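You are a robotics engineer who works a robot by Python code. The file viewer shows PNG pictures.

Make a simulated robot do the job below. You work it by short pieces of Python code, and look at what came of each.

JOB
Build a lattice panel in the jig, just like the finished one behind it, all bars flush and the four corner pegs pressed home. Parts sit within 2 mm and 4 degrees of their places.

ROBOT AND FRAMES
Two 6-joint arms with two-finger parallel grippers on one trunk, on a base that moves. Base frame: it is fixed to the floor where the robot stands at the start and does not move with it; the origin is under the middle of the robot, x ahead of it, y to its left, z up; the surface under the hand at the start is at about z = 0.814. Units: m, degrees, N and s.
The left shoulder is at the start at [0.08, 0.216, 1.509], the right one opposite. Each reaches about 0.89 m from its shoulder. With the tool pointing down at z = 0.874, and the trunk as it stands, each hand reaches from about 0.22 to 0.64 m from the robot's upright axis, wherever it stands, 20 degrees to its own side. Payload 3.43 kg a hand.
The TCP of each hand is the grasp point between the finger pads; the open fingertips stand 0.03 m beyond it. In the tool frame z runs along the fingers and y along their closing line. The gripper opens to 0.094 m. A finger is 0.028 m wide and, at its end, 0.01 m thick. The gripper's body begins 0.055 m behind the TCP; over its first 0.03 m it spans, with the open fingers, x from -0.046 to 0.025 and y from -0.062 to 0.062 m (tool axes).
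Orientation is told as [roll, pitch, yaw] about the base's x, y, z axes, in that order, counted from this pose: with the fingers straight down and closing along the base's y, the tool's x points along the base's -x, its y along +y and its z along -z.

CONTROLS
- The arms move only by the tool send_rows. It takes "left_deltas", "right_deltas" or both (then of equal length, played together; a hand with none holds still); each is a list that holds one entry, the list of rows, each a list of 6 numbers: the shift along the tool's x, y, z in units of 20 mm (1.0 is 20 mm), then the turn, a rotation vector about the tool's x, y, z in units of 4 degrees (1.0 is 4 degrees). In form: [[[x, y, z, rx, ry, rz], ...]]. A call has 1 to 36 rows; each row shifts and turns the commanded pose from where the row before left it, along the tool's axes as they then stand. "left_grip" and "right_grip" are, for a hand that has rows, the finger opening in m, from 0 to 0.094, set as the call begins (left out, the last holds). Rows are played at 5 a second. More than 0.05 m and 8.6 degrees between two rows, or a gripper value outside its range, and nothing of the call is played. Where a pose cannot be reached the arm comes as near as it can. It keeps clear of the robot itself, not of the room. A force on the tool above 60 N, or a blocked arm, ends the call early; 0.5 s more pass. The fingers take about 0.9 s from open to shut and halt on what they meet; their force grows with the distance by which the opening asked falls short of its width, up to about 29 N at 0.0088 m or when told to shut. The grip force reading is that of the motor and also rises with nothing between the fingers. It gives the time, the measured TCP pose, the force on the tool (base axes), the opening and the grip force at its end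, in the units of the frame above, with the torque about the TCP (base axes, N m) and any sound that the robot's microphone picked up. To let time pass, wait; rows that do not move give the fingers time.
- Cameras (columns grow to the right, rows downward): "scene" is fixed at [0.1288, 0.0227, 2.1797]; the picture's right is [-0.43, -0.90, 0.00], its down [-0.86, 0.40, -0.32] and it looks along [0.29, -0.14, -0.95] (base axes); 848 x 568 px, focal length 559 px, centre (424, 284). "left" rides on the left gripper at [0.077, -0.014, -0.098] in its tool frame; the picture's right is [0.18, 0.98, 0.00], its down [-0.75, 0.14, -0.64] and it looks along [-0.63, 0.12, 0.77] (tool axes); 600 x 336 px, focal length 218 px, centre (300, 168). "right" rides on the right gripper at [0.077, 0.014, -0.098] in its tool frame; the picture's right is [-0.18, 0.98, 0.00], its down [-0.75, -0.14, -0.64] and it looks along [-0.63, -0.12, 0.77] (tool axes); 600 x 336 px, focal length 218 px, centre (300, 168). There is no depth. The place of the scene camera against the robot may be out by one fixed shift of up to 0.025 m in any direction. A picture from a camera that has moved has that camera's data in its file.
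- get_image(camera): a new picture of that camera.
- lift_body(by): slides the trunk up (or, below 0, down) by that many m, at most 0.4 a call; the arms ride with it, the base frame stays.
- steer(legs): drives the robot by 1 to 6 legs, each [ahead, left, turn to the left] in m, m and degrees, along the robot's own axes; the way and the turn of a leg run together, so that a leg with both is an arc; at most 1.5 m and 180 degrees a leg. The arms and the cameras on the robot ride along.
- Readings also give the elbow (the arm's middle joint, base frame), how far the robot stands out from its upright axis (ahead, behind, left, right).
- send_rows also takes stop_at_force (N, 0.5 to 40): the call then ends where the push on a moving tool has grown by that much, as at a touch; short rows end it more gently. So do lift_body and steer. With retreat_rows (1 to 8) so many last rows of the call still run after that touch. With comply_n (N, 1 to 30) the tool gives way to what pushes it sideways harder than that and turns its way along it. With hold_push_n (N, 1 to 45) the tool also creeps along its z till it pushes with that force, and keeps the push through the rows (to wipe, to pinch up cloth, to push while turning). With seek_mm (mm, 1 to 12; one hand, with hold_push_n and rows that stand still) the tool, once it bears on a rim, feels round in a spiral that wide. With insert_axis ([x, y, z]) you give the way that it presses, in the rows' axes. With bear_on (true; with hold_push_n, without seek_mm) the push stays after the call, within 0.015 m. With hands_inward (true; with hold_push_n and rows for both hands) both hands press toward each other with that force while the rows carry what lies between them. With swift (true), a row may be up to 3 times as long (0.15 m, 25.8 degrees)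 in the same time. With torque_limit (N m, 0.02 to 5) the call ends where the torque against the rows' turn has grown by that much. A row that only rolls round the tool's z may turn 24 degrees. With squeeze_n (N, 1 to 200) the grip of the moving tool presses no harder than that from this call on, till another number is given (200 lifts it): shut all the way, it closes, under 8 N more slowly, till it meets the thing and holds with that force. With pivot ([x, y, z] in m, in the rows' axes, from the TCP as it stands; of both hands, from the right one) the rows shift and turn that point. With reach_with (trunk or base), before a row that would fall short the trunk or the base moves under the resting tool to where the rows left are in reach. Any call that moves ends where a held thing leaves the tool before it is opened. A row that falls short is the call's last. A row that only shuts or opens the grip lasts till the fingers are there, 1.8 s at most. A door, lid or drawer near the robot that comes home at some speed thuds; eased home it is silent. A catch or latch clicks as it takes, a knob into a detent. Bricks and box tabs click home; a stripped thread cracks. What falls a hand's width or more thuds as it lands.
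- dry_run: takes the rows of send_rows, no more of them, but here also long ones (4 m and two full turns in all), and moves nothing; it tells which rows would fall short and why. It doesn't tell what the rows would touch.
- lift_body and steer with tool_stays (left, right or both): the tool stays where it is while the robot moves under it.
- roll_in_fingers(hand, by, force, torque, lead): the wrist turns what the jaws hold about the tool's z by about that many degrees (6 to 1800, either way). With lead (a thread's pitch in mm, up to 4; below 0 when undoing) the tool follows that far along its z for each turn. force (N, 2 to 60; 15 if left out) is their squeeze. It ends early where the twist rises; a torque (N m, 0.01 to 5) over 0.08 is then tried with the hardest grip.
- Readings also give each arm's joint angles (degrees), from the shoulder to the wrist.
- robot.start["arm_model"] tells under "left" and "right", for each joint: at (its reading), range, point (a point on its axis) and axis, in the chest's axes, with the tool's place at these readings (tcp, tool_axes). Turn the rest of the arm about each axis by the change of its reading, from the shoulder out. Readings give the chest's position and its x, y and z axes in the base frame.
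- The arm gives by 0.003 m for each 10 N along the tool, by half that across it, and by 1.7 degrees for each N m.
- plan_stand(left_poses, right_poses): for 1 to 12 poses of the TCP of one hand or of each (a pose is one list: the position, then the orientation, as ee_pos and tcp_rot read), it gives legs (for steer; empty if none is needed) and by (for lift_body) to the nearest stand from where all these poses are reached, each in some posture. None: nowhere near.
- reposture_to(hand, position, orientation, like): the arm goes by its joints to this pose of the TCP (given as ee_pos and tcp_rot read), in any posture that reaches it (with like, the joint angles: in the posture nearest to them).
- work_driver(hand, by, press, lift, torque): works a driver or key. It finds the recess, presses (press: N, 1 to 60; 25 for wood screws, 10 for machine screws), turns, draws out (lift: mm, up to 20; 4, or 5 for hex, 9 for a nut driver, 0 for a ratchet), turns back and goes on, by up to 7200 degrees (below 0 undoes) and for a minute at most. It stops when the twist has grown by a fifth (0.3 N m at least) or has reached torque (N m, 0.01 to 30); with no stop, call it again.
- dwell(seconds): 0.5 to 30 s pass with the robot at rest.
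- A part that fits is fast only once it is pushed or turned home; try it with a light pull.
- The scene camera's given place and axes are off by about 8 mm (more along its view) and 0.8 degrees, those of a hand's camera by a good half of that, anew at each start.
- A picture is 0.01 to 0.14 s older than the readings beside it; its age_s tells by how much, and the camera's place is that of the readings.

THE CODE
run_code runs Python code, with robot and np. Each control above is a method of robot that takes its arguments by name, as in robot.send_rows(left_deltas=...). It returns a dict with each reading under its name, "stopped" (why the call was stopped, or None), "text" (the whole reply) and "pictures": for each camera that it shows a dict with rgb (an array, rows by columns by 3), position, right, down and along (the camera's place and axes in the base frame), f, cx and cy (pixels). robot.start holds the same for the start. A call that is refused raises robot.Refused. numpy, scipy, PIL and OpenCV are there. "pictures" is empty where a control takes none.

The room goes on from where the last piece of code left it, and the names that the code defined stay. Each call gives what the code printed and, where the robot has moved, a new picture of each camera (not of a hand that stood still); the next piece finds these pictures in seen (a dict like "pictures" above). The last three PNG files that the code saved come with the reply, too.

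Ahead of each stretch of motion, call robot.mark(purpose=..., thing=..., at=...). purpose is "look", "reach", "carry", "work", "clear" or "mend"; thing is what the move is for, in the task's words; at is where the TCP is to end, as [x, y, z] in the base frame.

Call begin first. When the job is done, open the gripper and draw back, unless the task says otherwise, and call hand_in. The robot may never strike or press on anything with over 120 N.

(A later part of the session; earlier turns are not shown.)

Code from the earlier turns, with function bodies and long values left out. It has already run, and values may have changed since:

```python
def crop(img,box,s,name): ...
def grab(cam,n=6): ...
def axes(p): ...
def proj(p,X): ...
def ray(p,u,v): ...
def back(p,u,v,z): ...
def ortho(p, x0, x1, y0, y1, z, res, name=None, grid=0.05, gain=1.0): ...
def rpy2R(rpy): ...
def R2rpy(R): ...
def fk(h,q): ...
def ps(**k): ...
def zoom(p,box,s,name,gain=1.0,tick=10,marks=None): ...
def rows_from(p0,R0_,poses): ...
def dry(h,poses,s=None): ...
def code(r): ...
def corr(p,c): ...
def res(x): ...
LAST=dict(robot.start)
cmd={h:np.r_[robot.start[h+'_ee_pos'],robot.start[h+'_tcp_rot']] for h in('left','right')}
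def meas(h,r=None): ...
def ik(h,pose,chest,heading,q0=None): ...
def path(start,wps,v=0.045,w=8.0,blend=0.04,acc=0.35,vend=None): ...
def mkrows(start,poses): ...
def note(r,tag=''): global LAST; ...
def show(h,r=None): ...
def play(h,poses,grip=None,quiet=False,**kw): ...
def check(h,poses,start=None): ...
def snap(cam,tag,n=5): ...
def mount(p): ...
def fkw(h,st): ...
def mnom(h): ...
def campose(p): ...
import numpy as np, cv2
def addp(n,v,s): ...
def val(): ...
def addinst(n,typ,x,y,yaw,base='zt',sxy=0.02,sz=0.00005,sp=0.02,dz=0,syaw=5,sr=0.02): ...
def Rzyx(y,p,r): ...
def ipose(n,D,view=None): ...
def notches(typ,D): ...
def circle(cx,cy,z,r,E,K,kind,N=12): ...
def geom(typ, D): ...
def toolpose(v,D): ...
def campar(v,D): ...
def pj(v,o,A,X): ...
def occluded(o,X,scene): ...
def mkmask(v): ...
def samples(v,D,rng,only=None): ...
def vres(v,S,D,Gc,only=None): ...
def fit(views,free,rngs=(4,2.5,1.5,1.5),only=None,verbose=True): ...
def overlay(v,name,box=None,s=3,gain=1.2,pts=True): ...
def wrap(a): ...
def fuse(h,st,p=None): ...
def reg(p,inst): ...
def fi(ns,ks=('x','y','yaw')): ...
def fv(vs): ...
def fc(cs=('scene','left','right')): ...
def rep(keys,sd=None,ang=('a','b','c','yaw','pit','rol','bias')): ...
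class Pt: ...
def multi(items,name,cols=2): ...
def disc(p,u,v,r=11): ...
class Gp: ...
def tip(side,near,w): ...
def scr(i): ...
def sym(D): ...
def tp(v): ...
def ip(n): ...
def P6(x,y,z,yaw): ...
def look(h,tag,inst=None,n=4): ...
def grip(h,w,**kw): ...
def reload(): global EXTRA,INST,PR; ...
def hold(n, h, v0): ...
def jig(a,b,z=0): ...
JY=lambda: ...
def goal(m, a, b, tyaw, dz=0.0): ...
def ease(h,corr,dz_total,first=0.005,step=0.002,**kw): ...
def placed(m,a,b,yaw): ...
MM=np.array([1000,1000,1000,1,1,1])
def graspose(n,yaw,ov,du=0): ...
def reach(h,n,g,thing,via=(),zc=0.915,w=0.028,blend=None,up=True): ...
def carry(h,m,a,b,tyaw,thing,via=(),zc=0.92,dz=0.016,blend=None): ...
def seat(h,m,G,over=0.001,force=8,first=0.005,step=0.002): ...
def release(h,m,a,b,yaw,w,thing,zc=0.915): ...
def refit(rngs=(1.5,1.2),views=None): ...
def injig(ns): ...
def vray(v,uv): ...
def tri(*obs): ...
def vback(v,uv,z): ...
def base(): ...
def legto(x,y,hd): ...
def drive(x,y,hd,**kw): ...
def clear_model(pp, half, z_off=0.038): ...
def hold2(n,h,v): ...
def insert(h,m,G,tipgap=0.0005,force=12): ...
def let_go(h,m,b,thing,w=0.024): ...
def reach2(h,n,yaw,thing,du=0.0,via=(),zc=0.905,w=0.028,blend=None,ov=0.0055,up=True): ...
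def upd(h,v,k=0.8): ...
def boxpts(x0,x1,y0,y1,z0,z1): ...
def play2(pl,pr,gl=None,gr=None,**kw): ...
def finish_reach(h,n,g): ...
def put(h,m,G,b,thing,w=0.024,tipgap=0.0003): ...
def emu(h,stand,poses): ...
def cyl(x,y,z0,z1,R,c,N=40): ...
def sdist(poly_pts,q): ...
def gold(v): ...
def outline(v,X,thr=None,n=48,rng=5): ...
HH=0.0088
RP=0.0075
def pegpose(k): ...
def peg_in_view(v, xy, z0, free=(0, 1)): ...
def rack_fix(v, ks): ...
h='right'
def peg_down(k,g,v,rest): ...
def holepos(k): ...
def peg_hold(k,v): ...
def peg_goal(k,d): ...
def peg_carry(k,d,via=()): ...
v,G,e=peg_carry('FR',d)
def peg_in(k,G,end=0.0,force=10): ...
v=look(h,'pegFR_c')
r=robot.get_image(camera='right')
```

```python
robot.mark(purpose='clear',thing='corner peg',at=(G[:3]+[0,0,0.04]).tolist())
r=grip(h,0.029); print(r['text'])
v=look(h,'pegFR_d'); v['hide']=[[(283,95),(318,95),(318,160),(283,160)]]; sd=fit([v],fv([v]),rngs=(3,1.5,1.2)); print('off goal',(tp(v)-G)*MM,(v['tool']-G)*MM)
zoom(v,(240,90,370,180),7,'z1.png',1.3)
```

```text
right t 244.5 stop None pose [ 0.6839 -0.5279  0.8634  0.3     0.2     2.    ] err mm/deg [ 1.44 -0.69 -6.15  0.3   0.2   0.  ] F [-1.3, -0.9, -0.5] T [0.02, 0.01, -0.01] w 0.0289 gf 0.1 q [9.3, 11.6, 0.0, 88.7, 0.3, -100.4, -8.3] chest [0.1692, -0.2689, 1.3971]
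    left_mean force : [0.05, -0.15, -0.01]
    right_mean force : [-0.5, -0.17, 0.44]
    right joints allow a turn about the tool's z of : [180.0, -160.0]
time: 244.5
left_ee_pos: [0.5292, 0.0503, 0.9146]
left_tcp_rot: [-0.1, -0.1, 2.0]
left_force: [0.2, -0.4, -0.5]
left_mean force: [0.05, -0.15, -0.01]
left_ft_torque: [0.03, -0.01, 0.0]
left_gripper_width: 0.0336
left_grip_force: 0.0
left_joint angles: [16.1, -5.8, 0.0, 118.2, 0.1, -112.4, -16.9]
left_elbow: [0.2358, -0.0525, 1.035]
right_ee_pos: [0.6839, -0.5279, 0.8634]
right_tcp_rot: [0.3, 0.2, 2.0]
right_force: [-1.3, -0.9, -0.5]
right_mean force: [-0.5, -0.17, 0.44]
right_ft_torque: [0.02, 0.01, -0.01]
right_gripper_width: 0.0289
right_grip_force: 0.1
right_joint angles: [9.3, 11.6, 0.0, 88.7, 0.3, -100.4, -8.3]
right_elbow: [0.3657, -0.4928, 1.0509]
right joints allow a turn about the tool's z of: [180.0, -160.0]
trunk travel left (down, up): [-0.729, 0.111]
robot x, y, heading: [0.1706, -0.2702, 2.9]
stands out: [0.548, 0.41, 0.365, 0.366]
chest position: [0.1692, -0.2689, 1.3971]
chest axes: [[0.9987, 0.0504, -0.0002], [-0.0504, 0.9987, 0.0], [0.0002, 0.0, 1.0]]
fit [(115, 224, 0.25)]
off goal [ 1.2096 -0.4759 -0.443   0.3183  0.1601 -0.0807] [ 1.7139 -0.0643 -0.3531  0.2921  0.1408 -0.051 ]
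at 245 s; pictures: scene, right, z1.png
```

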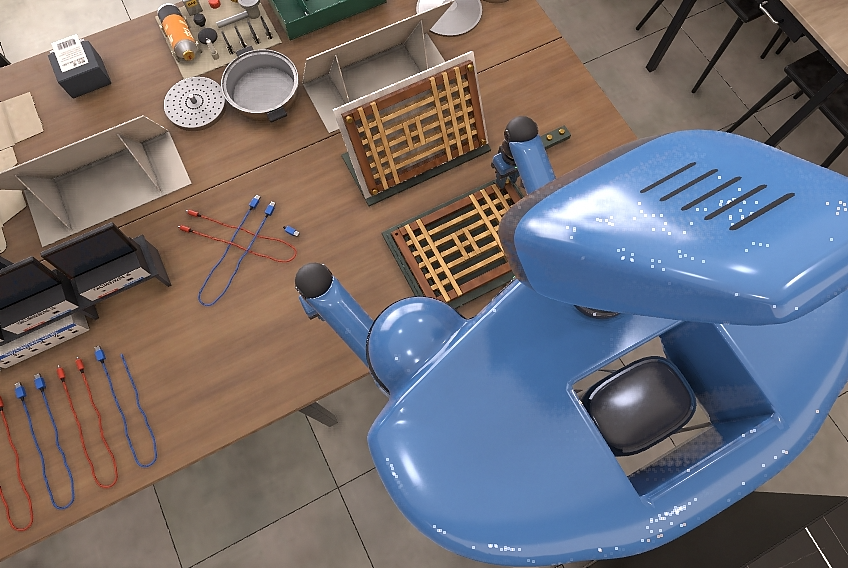

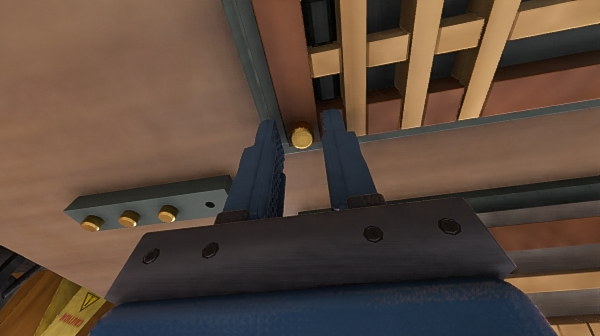

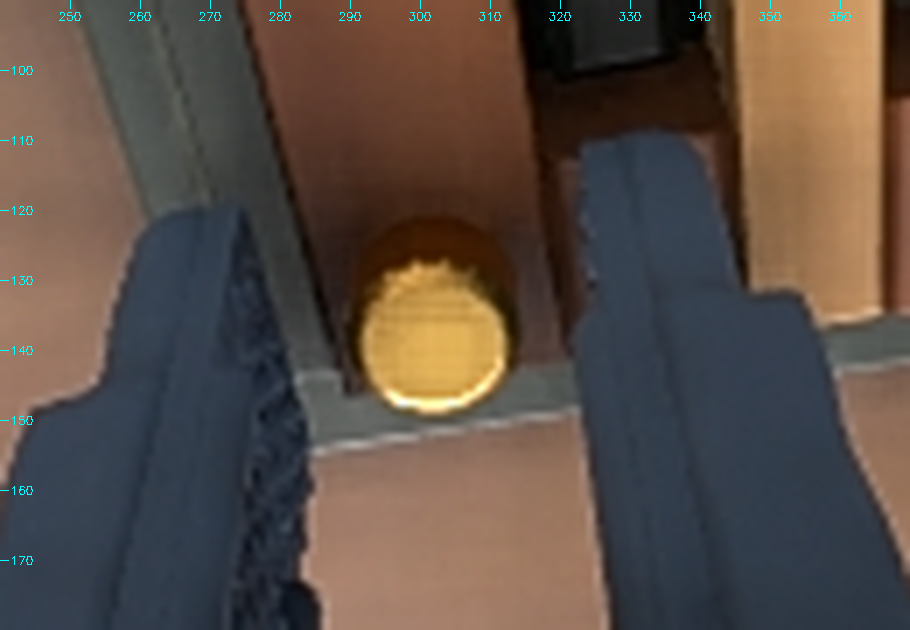

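```python
t=tp(v); cmd[h]=np.r_[t[:3],0.15,0.08,t[5]]
PEGV={'FR':[v]}
k=1; g=pegpose(k); c=cmd[h].copy()
pp=path(c,[np.r_[c[:2],0.905,c[3:]],np.r_[g[:2],0.905,g[3:]],g+[0,0,0.014,0,0,0]],blend=[0.022,0.025]); print(len(pp),check(h,np.r_[pp,[g]]))
print(np.round(pp[:,:3],4))
robot.mark(purpose='reach',thing='corner peg',at=g[:3].tolist())
r=play(h,pp,grip=0.029)
v=look(h,'P1_hov'); q=rack_fix(v,[1,2,3]); print((tp(v)-g)*MM)
zoom(v,(150,60,450,260),3,'z1.png',1.2,marks=q)
```

```text
8 every row is in reach
[[ 0.6837 -0.5277  0.8749]
 [ 0.6863 -0.5326  0.8995]
 [ 0.705  -0.5678  0.905 ]
 [ 0.7254 -0.6063  0.905 ]
 [ 0.7453 -0.6437  0.905 ]
 [ 0.7578 -0.6674  0.8938]
 [ 0.7591 -0.6698  0.8747]
 [ 0.7591 -0.6698  0.8667]]
right t 246.5 stop None pose [ 0.7603 -0.6698  0.8596  0.2    -0.2     2.    ] err mm/deg [ 1.17  0.01 -7.1   0.2  -0.2   0.  ] F [0.5, 0.1, -0.4] T [-0.03, 0.0, 0.0] w 0.0289 gf 0.0 q [23.5, 30.9, 0.0, 58.4, 0.2, -89.1, -22.6] chest [0.1689, -0.2688, 1.3971]
    right joints allow a turn about the tool's z of : [190.0, -150.0]
rack fix [(1, 48), (2, 32), (3, 48)] [-0.   -0.62 -0.82] 0.47
[ 1.4219  0.2796  6.277   0.1074 -0.2174  0.0153]
at 247 s; pictures: scene, right, z1.png
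```

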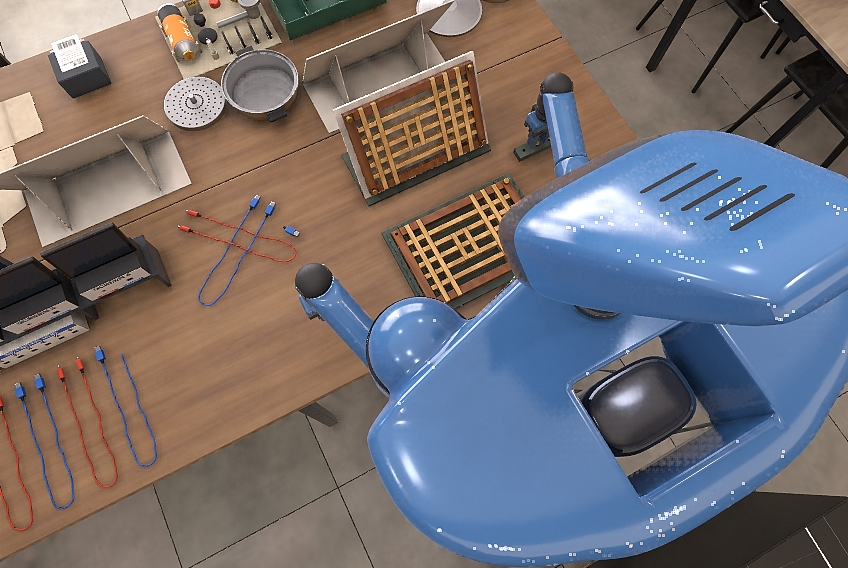

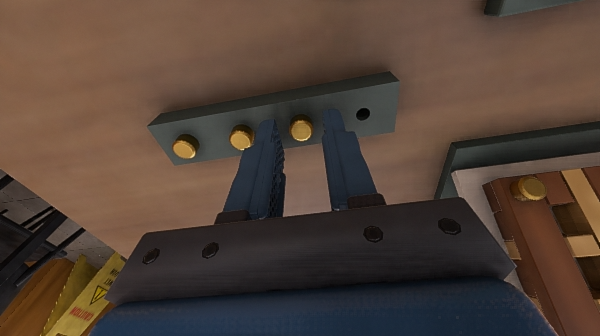

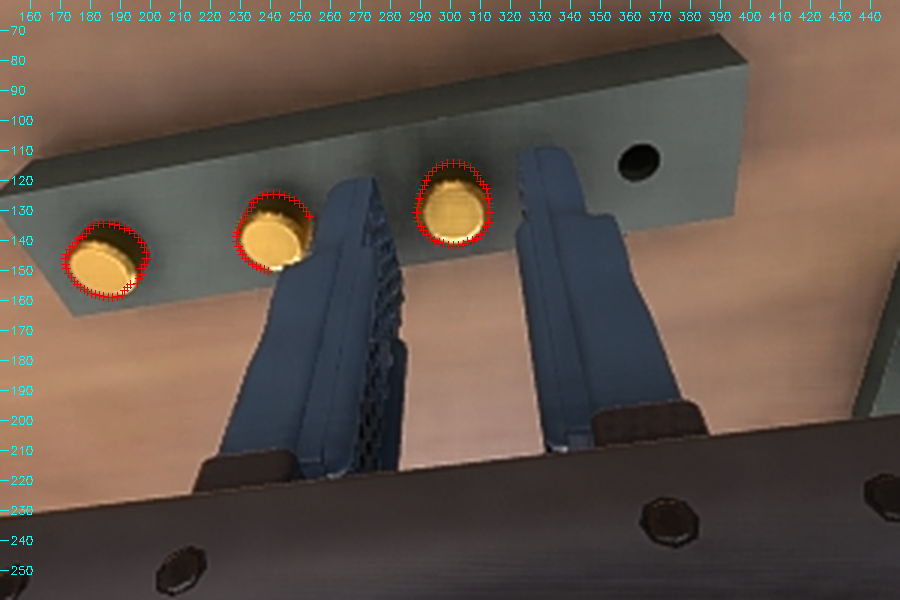

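```python
cmd[h][2]=tp(v)[2]
upd(h,v,0.8); c=cmd[h].copy(); p1=g.copy(); p1[2]=0.4*c[2]+0.6*g[2]
r=play(h,[p1,g]); assert not r['stopped']
v=look(h,'P1_pre'); q=rack_fix(v,[1,2,3]); e=(tp(v)-g)*MM; print('off grasp',e); upd(h,v,0.4)
if np.abs(e[:2]).max()<1.0 and abs(e[2])<0.8:
    grip(h,0.0); d=peg_hold(k,v)
```

```text
right t 247.4 stop None pose [ 0.7585 -0.6688  0.8525  0.2    -0.2     2.    ] err mm/deg [-0.63  1.01 -0.2   0.2  -0.2   0.  ] F [-1.3, 0.4, -0.2] T [0.02, -0.02, -0.02] w 0.0289 gf 0.0 q [23.6, 30.6, 0.0, 57.8, 0.2, -88.2, -22.7] chest [0.1692, -0.269, 1.3971]
    right joints allow a turn about the tool's z of : [190.0, -150.0]
rack fix [(1, 48), (2, 30), (3, 48)] [-0.22 -0.95 -0.17] 0.38
off grasp [-1.0071  0.141   0.0364  0.1351 -0.256  -0.0283]
at 247 s; pictures: scene, right
```

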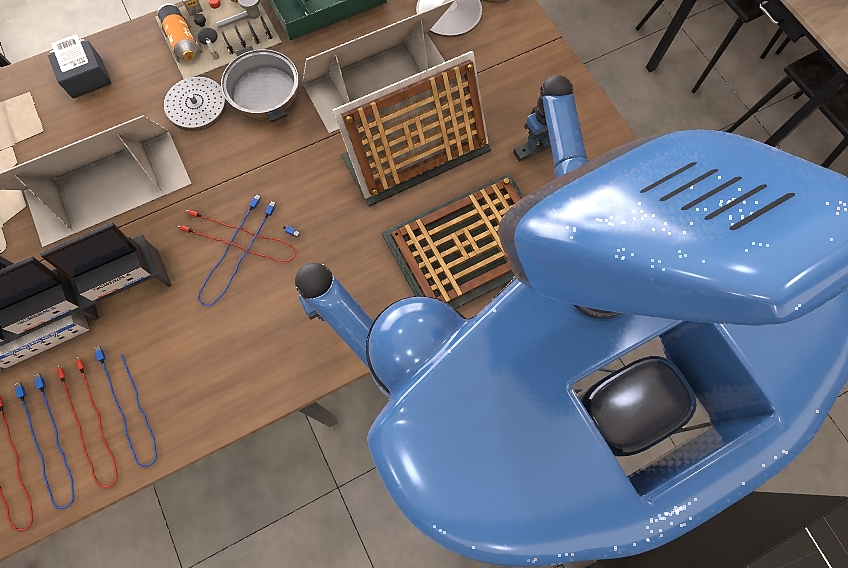

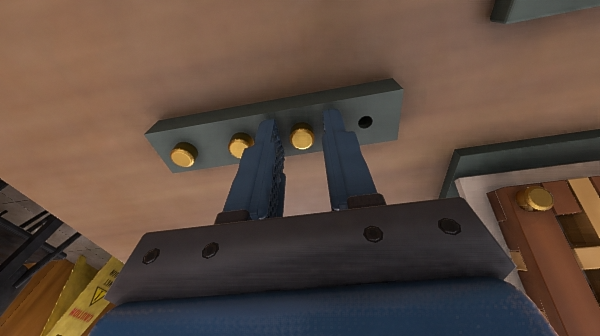

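```python
grip(h,0.0); d=peg_hold(k,v)
assert 0.0135<LAST['right_gripper_width']<0.0156
v,G,e=peg_carry('NR',d)
zoom(v,(220,40,390,180),6,'z1.png',1.3)
```

```text
right t 248.1 stop None pose [ 0.759  -0.6691  0.8528  0.2    -0.2     2.    ] err mm/deg [ 0.27  0.66  0.09  0.17 -0.15  0.01] F [-0.7, 0.7, -0.2] T [0.02, 0.01, -0.01] w 0.0142 gf 29.0 q [23.6, 30.7, 0.0, 57.6, 0.2, -88.1, -22.7] chest [0.1691, -0.2689, 1.3971]
    left_mean force : [-0.14, -0.08, 0.13]
    right_mean force : [-0.28, -0.02, 0.28]
    right joints allow a turn about the tool's z of : [190.0, -150.0]
peg in hand mm [  0.8598   0.     -31.7401]
13 every row is in reach
right t 251.2 stop None pose [ 0.4639 -0.5353  0.8929  0.2    -0.2     2.    ] err mm/deg [-1.13 -0.14 -0.84  0.2  -0.2   0.  ] F [0.3, 0.8, -0.6] T [0.01, 0.0, 0.03] w 0.0142 gf 29.1 q [17.8, -22.7, 0.0, 128.1, 0.1, -105.2, -16.8] chest [0.1691, -0.2689, 1.3971]
    right joints allow a turn about the tool's z of : [180.0, -150.0]
fit [(118, 504, 0.32)]
off goal [-1.7801  0.2161 26.3202  0.113  -0.2385 -0.0111] [-1.4013  0.5362 26.8048  0.0968 -0.2378 -0.0358]
at 251 s; pictures: scene, right, z1.png
```

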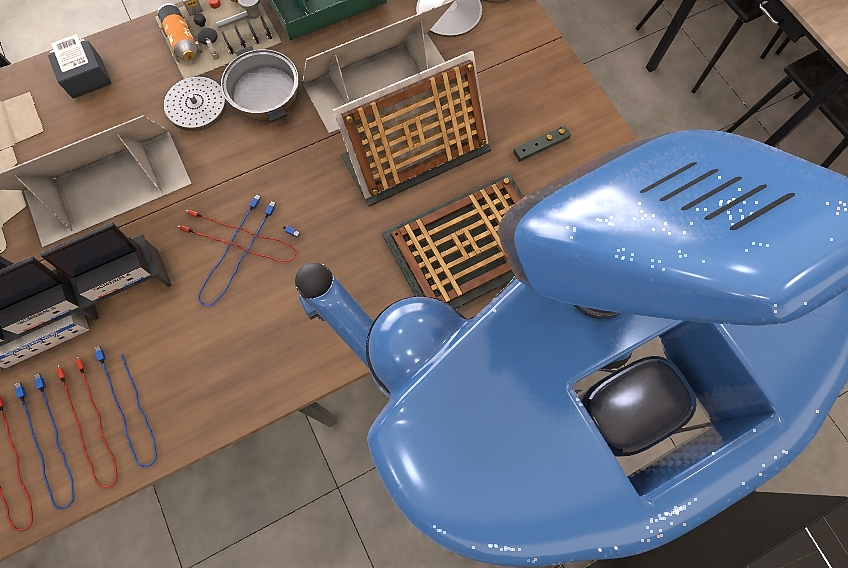

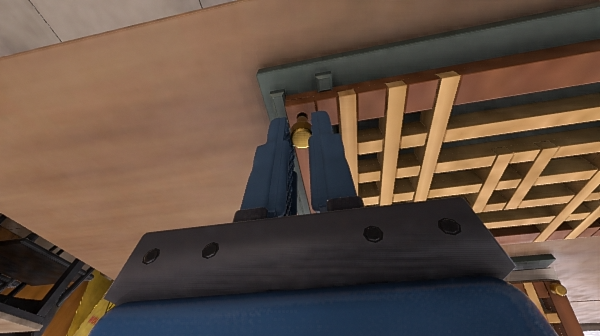

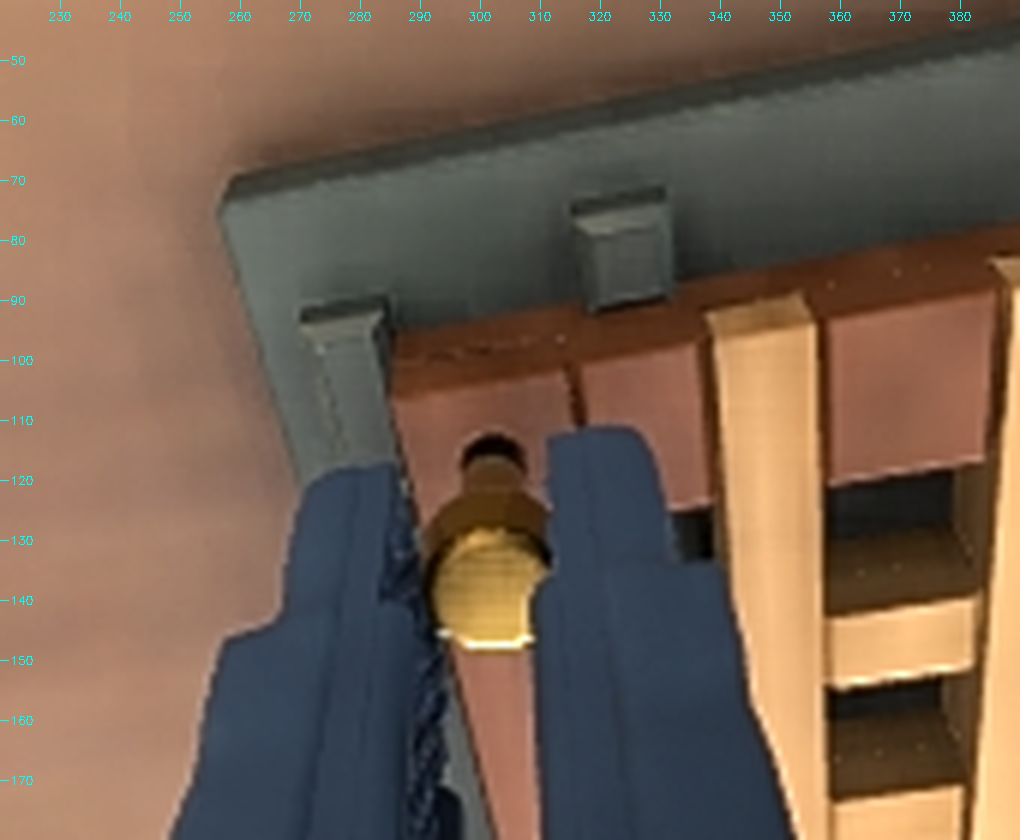

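```python
def peg_check(v,key,d):
    T=tp(v); pc=T[:3]+Rzyx(T[5],T[4],T[3])@d
    p,q,res=peg_in_view(v,pc[:2],pc[2]); print('peg seen - reckoned mm',(p-pc[:2])*1000,len(q),res,' holes',[np.round((a-holepos(key)[0])*1000,2) for a in holepos(key)[1:]])
    o,A=campar(v,val()); hp=holepos(key)[0]; a=np.linspace(0,2*np.pi,20)
    ring=np.c_[hp[0]+0.0041*np.cos(a),hp[1]+0.0041*np.sin(a),0.834+0*a]
    m=pj(v,o,A,ring)[0]
    zoom(v,(270,95,335,160),14,'z1.png',1.3,marks=np.r_[m,q]); return p-pc[:2]
dd=peg_check(v,'NR',d)
```

```text
Traceback (most recent call last):
  File "code89", line 3, in peg_check
    p,q,res=peg_in_view(v,pc[:2],pc[2]); print('peg seen - reckoned mm',(p-pc[:2])*1000,len(q),res,' holes',[np.round((a-holepos(key)[0])*1000,2) for a in holepos(key)[1:]])
            ~~~~~~~~~~~^^^^^^^^^^^^^^^^
  File "code78", line 9, in peg_in_view
    s=least_squares(lambda p: sdist(pj(v,o,A,cyl(*p,z0,z0+HH,RP,0.0003))[0],q),p,loss='soft_l1',f_scale=0.4,x_scale=1e-3); p=s.x
  File "code78", line 9, in <lambda>
    s=least_squares(lambda p: sdist(pj(v,o,A,cyl(*p,z0,z0+HH,RP,0.0003))[0],q),p,loss='soft_l1',f_scale=0.4,x_scale=1e-3); p=s.x
                              ~~~~~^^^^^^^^^^^^^^^^^^^^^^^^^^^^^^^^^^^^^^^^^^^
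  File "code77", line 7, in sdist
    e=ConvexHull(poly_pts).equations; return (q@e[:,:2].T+e[:,2]).max(1)
                                              ~^~~~~~~~~~
ValueError: matmul: Input operand 1 has a mismatch in its core dimension 0, with gufunc signature (n?,k),(k,m?)->(n?,m?) (size 2 is different from 0)
at 251 s; pictures: none, as the robot has not moved
```

```python
def peg_check(v,key,d):
    T=tp(v); pc=T[:3]+Rzyx(T[5],T[4],T[3])@d
    o,A=campar(v,val()); hp=holepos(key)[0]; a=np.linspace(0,2*np.pi,24)
    ring=lambda x,y,z,r: np.c_[x+r*np.cos(a),y+r*np.sin(a),z+0*a]
    m=np.concatenate([pj(v,o,A,R_)[0] for R_ in (ring(*hp,0.834,0.0041),ring(pc[0],pc[1],pc[2]+HH,RP),ring(pc[0],pc[1],pc[2],RP)[6:19],ring(pc[0],pc[1],pc[2]-0.0175,0.0036)[6:19])])
    print('holes',[np.round((b-hp)*1000,2) for b in holepos(key)[1:]])
    zoom(v,(270,95,335,160),14,'z1.png',1.3,marks=m+0.5)
peg_check(v,'NR',d)
```

```text
holes [array([ 0.09, -0.04]), array([-0.14,  0.06])]
at 251 s; pictures: z1.png
```

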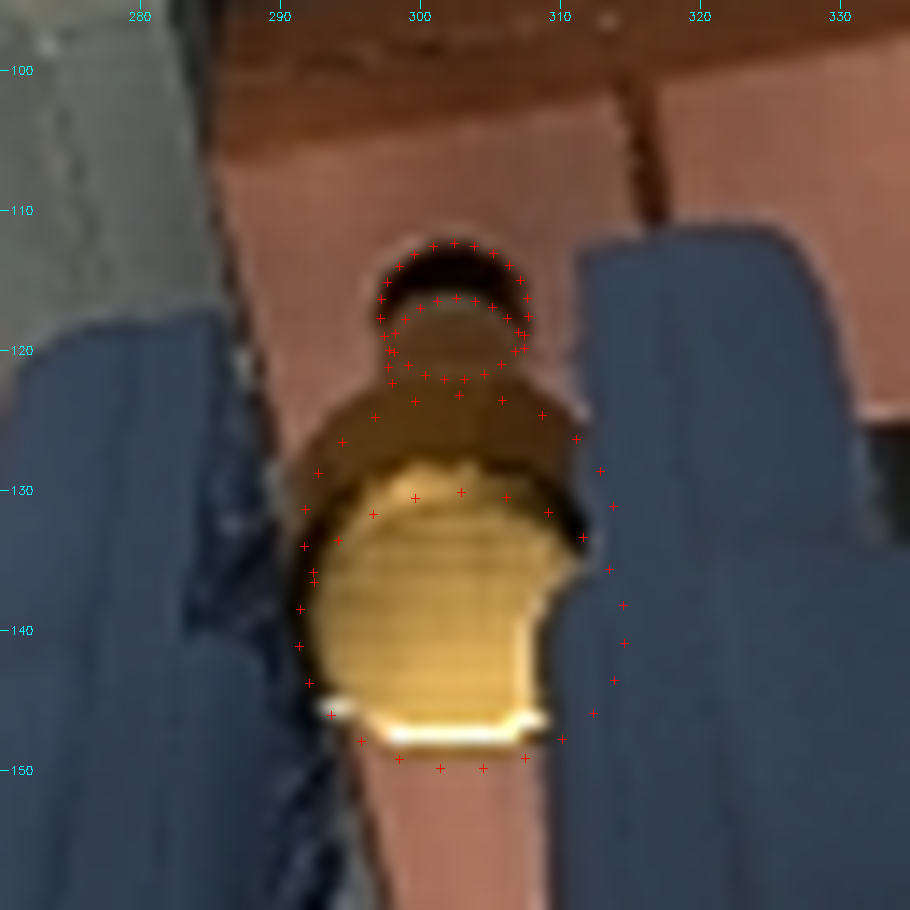

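```python
d=np.array([0.0003,0,-0.0320]); G=peg_goal('NR',d); print(G,cmd[h])
robot.mark(purpose='work',thing='corner peg',at=G[:3].tolist())
r,v,e=peg_in('NR',G,end=0.004,force=10)
zoom(v,(240,90,370,180),7,'z1.png',1.3)
```

```text
[ 0.4656 -0.5351  0.866   0.      0.      2.    ] [ 0.4636 -0.535   0.8924  0.0452 -0.0954  1.9929]
right t 253.9 stop None pose [ 0.4662 -0.5355  0.8717 -0.1     0.2     2.    ] err mm/deg [ 0.61 -0.36  1.7  -0.1   0.2   0.  ] F [-2.2, 1.0, 5.2] T [0.07, 0.1, -0.03] w 0.0142 gf 29.2 q [17.6, -22.3, 0.0, 124.3, -0.1, -102.2, -16.7] chest [0.168, -0.269, 1.3982]
    left_mean force : [0.1, -0.66, -0.02]
    right_mean force : [-1.75, 0.87, 5.16]
    right joints allow a turn about the tool's z of : [190.0, -150.0]
fit [(119, 430, 0.38)]
off goal [ 0.2567 -0.2281  6.6176 -0.0133  0.1643 -0.0032] [ 0.5615 -0.2067  7.2337 -0.056   0.1805 -0.0082]
at 254 s; pictures: scene, right, z1.png
```

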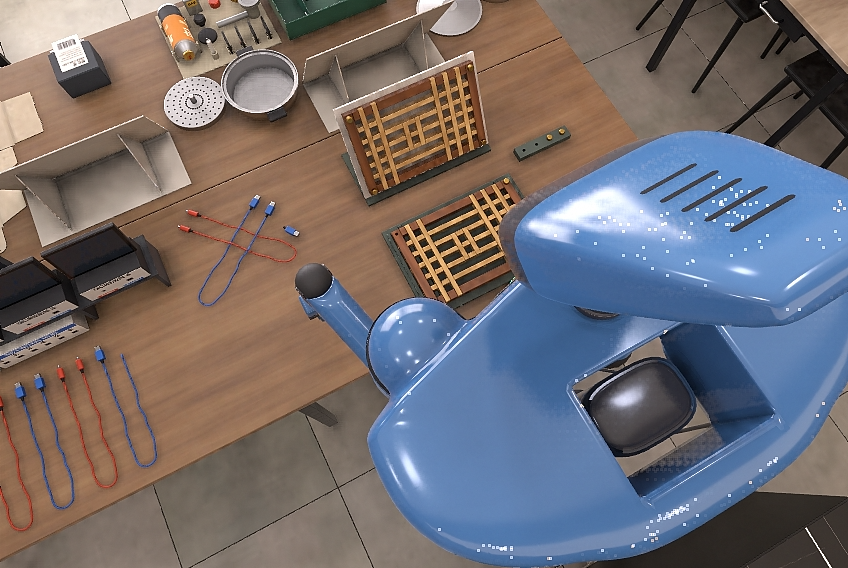

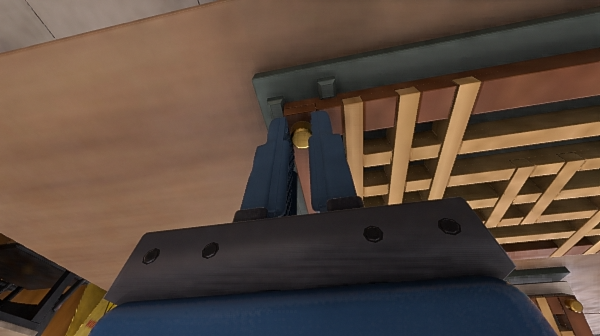

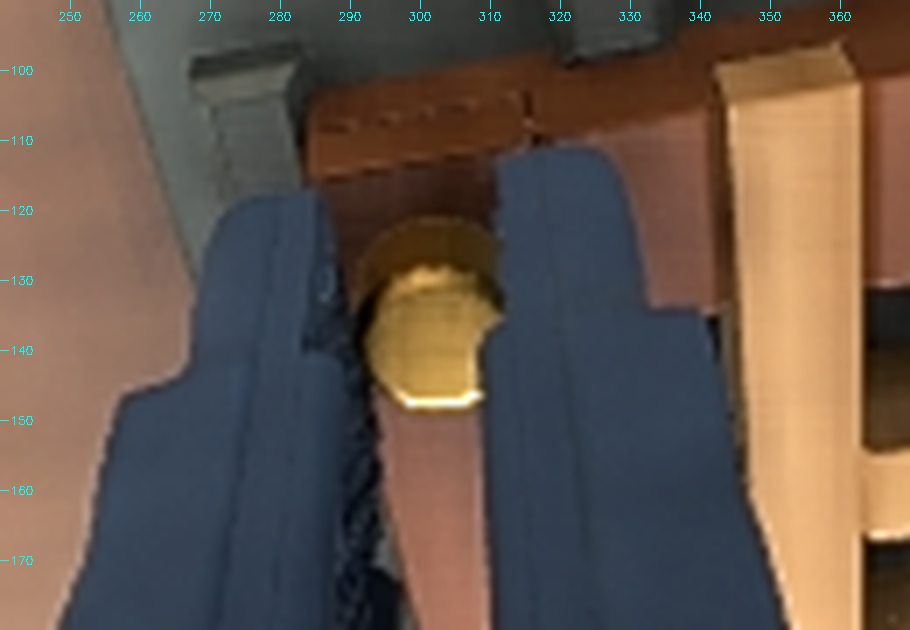

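```python
def peg_press(key,G,n=6,f=20):
    r=robot.send_rows(right_deltas=[[[0,0,0,0,0,0]]*n],hold_push_n=f); note(r,h)
    print([l for l in r['text'].split('\n') if l.startswith(('right_ee','right_force','right_mean','heard','stopped','right_gripper'))],r['stopped'])
    v=look(h,'pegpress_'+key); v['hide']=[[(283,95),(318,95),(318,160),(283,160)]]; sd=fit([v],fv([v]),rngs=(3,1.5,1.2)); e=(tp(v)-G)*MM; print('off goal',e,(v['tool']-G)*MM)
    zoom(v,(240,90,370,180),7,'z1.png',1.3); return r,v,e
r,v,e=peg_press('NR',G)
```

```text
['right_ee_pos: [0.4649, -0.5365, 0.8658]', 'right_force: [-3.7, 3.0, 18.9]', 'right_mean force: [-1.6, 1.95, 12.55]', 'right_gripper_width: 0.0143', 'heard: snap'] None
fit [(120, 417, 0.4)]
off goal [ 0.0541 -0.2248  0.1298  0.0555 -0.0968  0.0241] [-0.2752 -0.1006 -0.1507  0.0228 -0.0377 -0.0031]
at 255 s; pictures: scene, right, z1.png
```

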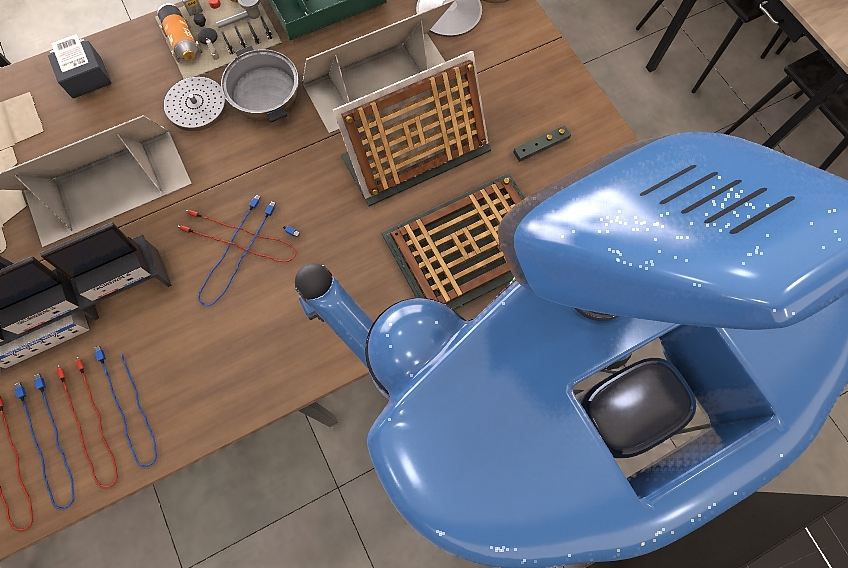

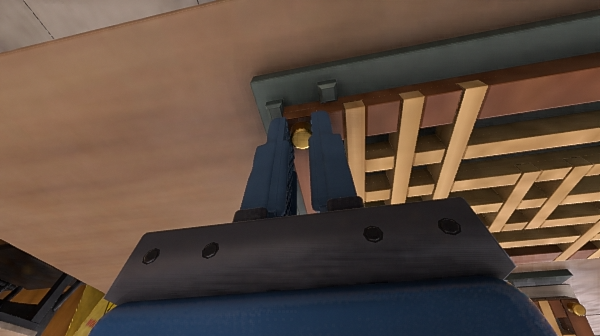

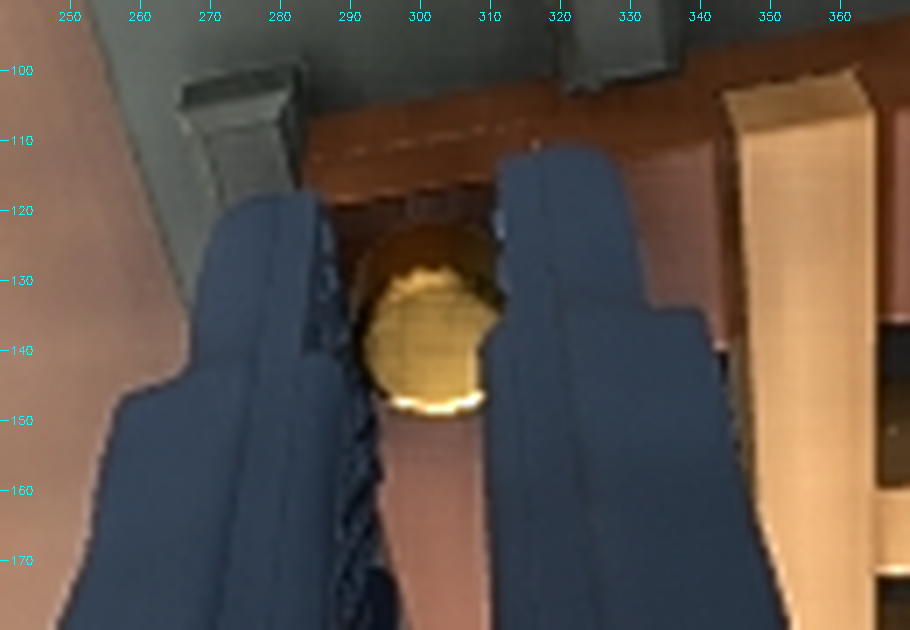

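```python
def peg_release(key,G):
    robot.mark(purpose='clear',thing='corner peg',at=(G[:3]+[0,0,0.04]).tolist())
    r=grip(h,0.029)
    v=look(h,'pegrel_'+key); v['hide']=[[(283,95),(318,95),(318,160),(283,160)]]; sd=fit([v],fv([v]),rngs=(3,1.5,1.2)); print('off goal',(tp(v)-G)*MM,(v['tool']-G)*MM)
    zoom(v,(240,90,370,180),7,'z0.png',1.3); PEGV[key]=[v]
    t=tp(v); cmd[h]=np.r_[0.5*(t[:2]+cmd[h][:2]),t[2]-0.006,0.5*t[3:5],t[5]]; return v
def peg_reach(k,rest,via=(),zc=0.905):
    g=pegpose(k); c=cmd[h].copy()
    pp=path(c,[np.r_[c[:2],zc,c[3:]]]+list(via)+[np.r_[g[:2],zc,g[3:]],g+[0,0,0.015,0,0,0]],blend=[0.02]+[0.12]*len(via)+[0.025]); t=check(h,np.r_[pp,[g]]); print(len(pp),t); assert 'every row' in t
    robot.mark(purpose='reach',thing='corner peg',at=g[:3].tolist())
    r=play(h,pp,grip=0.029); assert not r['stopped']
    v=look(h,'P%d_hov'%k); q=rack_fix(v,rest); print((tp(v)-g)*MM)
    zoom(v,(150,60,450,260),3,'z1.png',1.2,marks=q); return g,v
v=peg_release('NR',G)
assert LAST['right_gripper_width']>0.027
k=2; g,v=peg_reach(2,[2,3])
```

```text
right t 257.2 stop None pose [ 0.4658 -0.5358  0.8665  0.2     0.3     2.    ] err mm/deg [ 0.21 -0.66 -3.5   0.2   0.3   0.  ] F [-0.4, 0.0, 0.0] T [0.02, 0.0, 0.01] w 0.0298 gf 0.1 q [17.6, -22.4, 0.0, 123.2, 0.1, -101.0, -16.8] chest [0.1684, -0.2704, 1.3976]
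    left_mean force : [-0.05, -0.11, -0.51]
    right_mean force : [-0.04, 0.2, 0.07]
    right joints allow a turn about the tool's z of : [180.0, -150.0]
fit [(121, 403, 0.38)]
off goal [ 0.3155 -0.306   0.5213  0.1703  0.2014 -0.0031] [ 0.3476 -0.4963  0.7518  0.1794  0.2202  0.0499]
12 every row is in reach
right t 260.1 stop None pose [ 0.7601 -0.7145  0.8684  0.1     0.      1.9   ] err mm/deg [-0.49 -2.67  0.7   0.1   0.   -0.1 ] F [0.1, 0.2, 0.2] T [-0.02, 0.0, 0.02] w 0.0298 gf 0.1 q [27.8, 34.4, 0.0, 54.0, 0.1, -88.4, -26.9] chest [0.1686, -0.2704, 1.3976]
    right joints allow a turn about the tool's z of : [200.0, -140.0]
rack fix [(2, 48), (3, 27)] [-0.    0.44 -1.1 ] 0.4
[-0.4945 -1.6478 14.9151  0.0842 -0.0115 -0.0276]
at 260 s; pictures: scene, right, z0.png, z1.png
```

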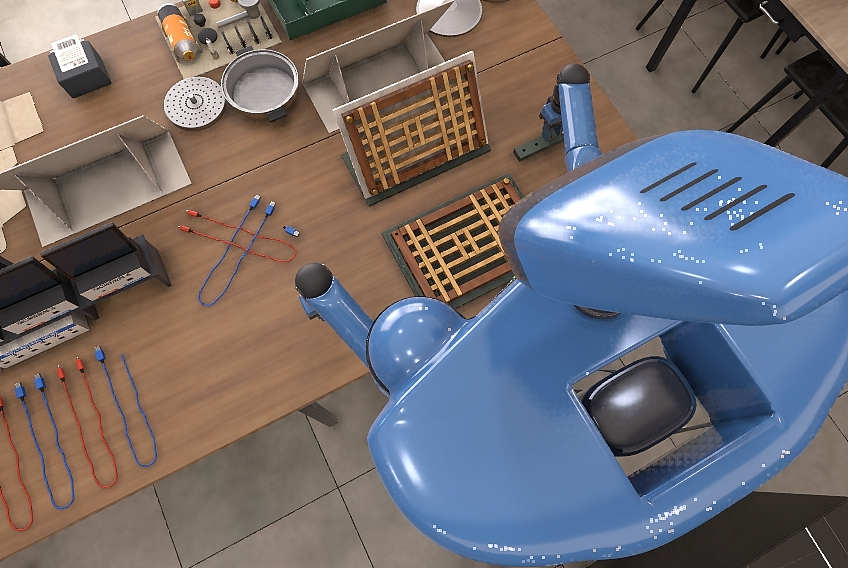

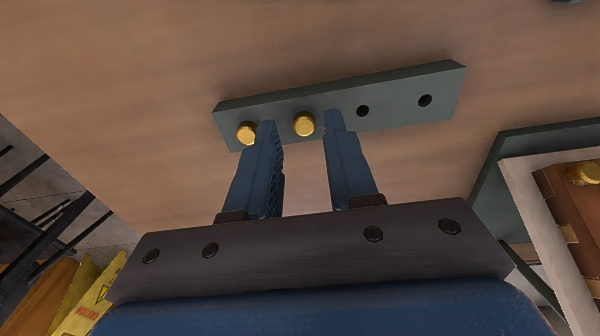

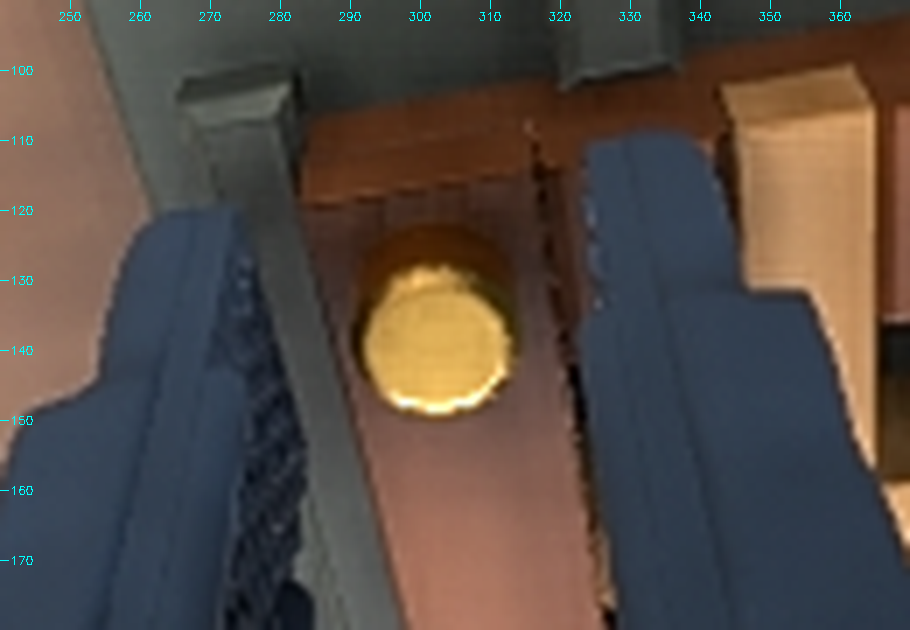

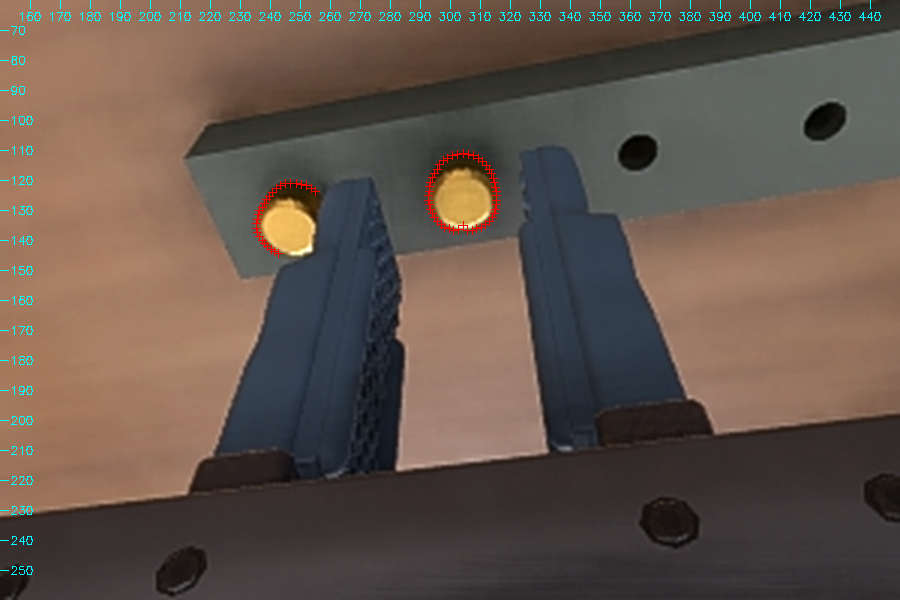

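```python
v,e=peg_down(k,g,v,[2,3])
if np.abs(e[:2]).max()<1.3 and abs(e[2])<0.9:
    p0=np.array(LAST['right_ee_pos']); grip(h,0.0); d=peg_hold(k,v); sh=np.array(LAST['right_ee_pos'])-p0; print('shift at grip',sh*1000)
    v2=look(h,'P2_held'); zoom(v2,(270,95,335,160),14,'z1.png',1.3)
```

```text
right t 261.0 stop None pose [ 0.7611 -0.7121  0.8537  0.1    -0.1     1.9   ] err mm/deg [ 0.51 -0.27  1.    0.1  -0.1  -0.1 ] F [-0.5, -0.4, 0.4] T [0.03, 0.01, 0.0] w 0.0298 gf 0.1 q [27.6, 35.2, 0.0, 49.9, 0.1, -85.0, -26.7] chest [0.1685, -0.2704, 1.3976]
    right joints allow a turn about the tool's z of : [190.0, -140.0]
rack fix [(2, 48), (3, 30)] [ 0.54  0.1  -1.4 ] 0.55
off grasp [ 0.9505 -0.2305 -0.3944  0.0722 -0.1063 -0.0312]
right t 261.8 stop None pose [ 0.7613 -0.7121  0.8534  0.1    -0.1     1.9   ] err mm/deg [ 0.33 -0.17  0.86  0.09 -0.08 -0.09] F [-0.2, 0.3, -0.2] T [0.01, 0.01, 0.02] w 0.0145 gf 28.9 q [27.6, 35.2, 0.0, 49.8, 0.1, -85.0, -26.7] chest [0.1686, -0.2705, 1.3976]
    left_mean force : [-0.24, -0.08, -0.09]
    right_mean force : [-0.13, 0.17, -0.12]
    right joints allow a turn about the tool's z of : [190.0, -140.0]
peg in hand mm [ -1.0002   0.     -31.3041]
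shift at grip [ 0.2  0.  -0.3]
at 262 s; pictures: scene, right, z1.png
```

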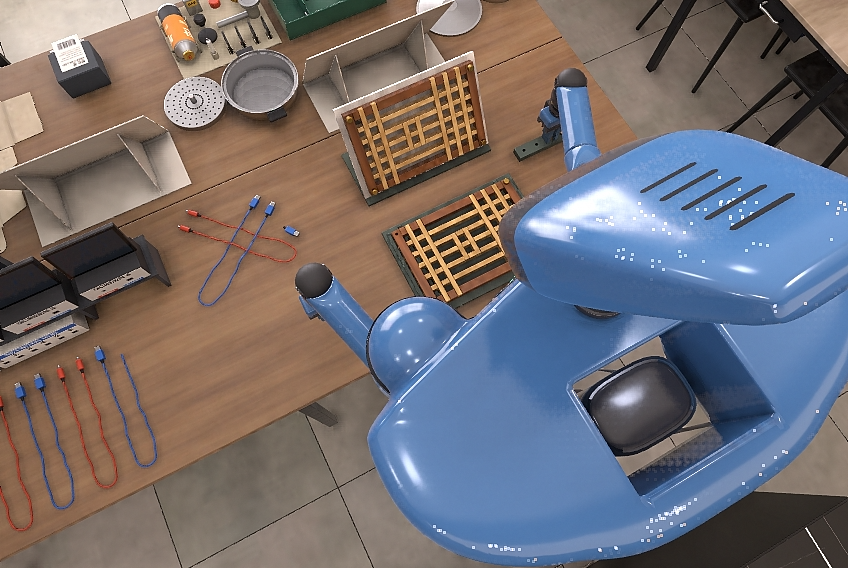

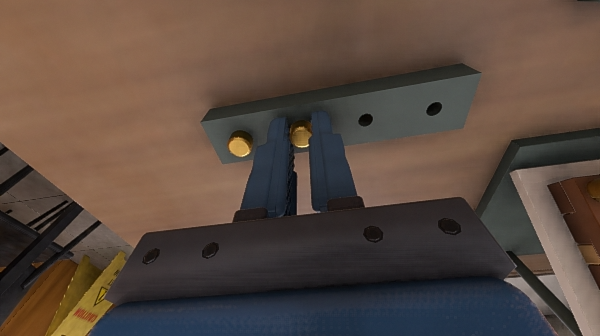

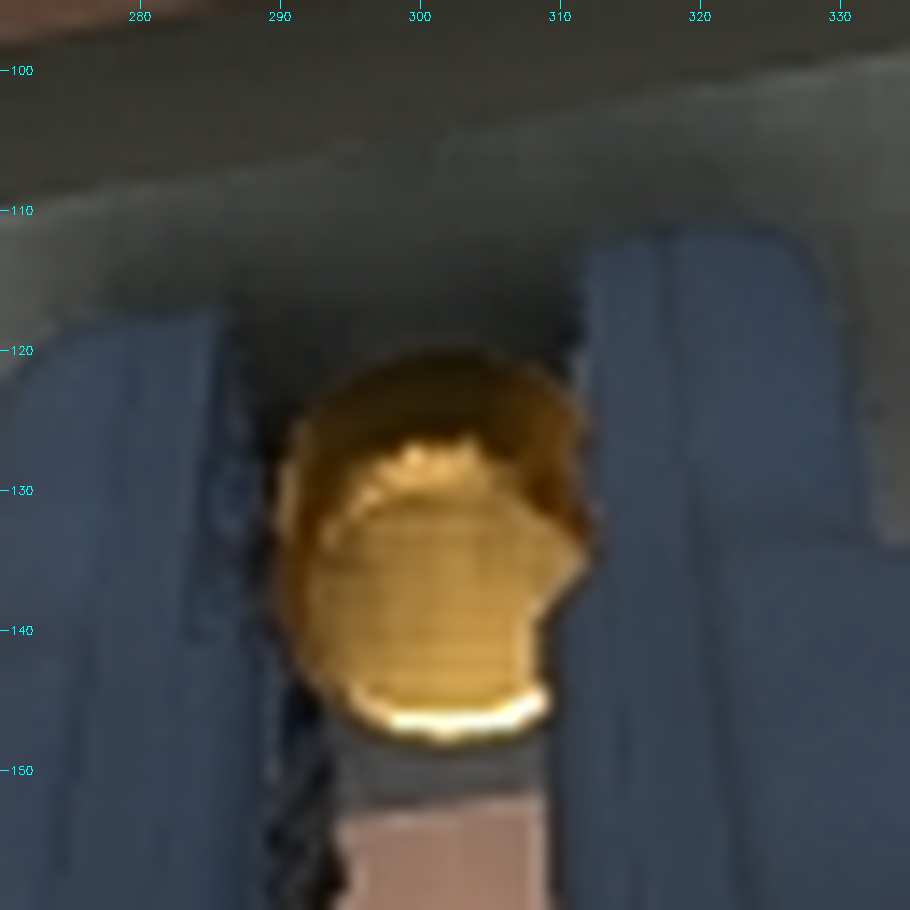

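```python
d=np.array([-0.0007,0,-0.0314])
v,G,e=peg_carry('FL',d,via=[P6(0.675,-0.57,0.912,2)])
peg_check(v,'FL',d)
```

```text
19 every row is in reach
right t 266.2 stop None pose [ 0.6714 -0.1896  0.8918 -0.2    -0.1     2.1   ] err mm/deg [ 0.32  0.25 -1.6  -0.2  -0.1   0.1 ] F [0.0, -1.1, -0.8] T [-0.01, -0.01, 0.02] w 0.0145 gf 29.2 q [-32.6, 24.6, 0.0, 74.5, -0.3, -99.0, 33.5] chest [0.1685, -0.2702, 1.3976]
    right joints allow a turn about the tool's z of : [130.0, -200.0]
fit [(125, 427, 0.27)]
off goal [-0.3593  0.9835 26.0957 -0.2269 -0.1803 -0.0621] [-0.6359  0.5492 26.6627 -0.1856 -0.1993  0.0138]
holes [array([-0.17, -0.18]), array([0.26, 0.26])]
at 266 s; pictures: scene, right, z1.png
```

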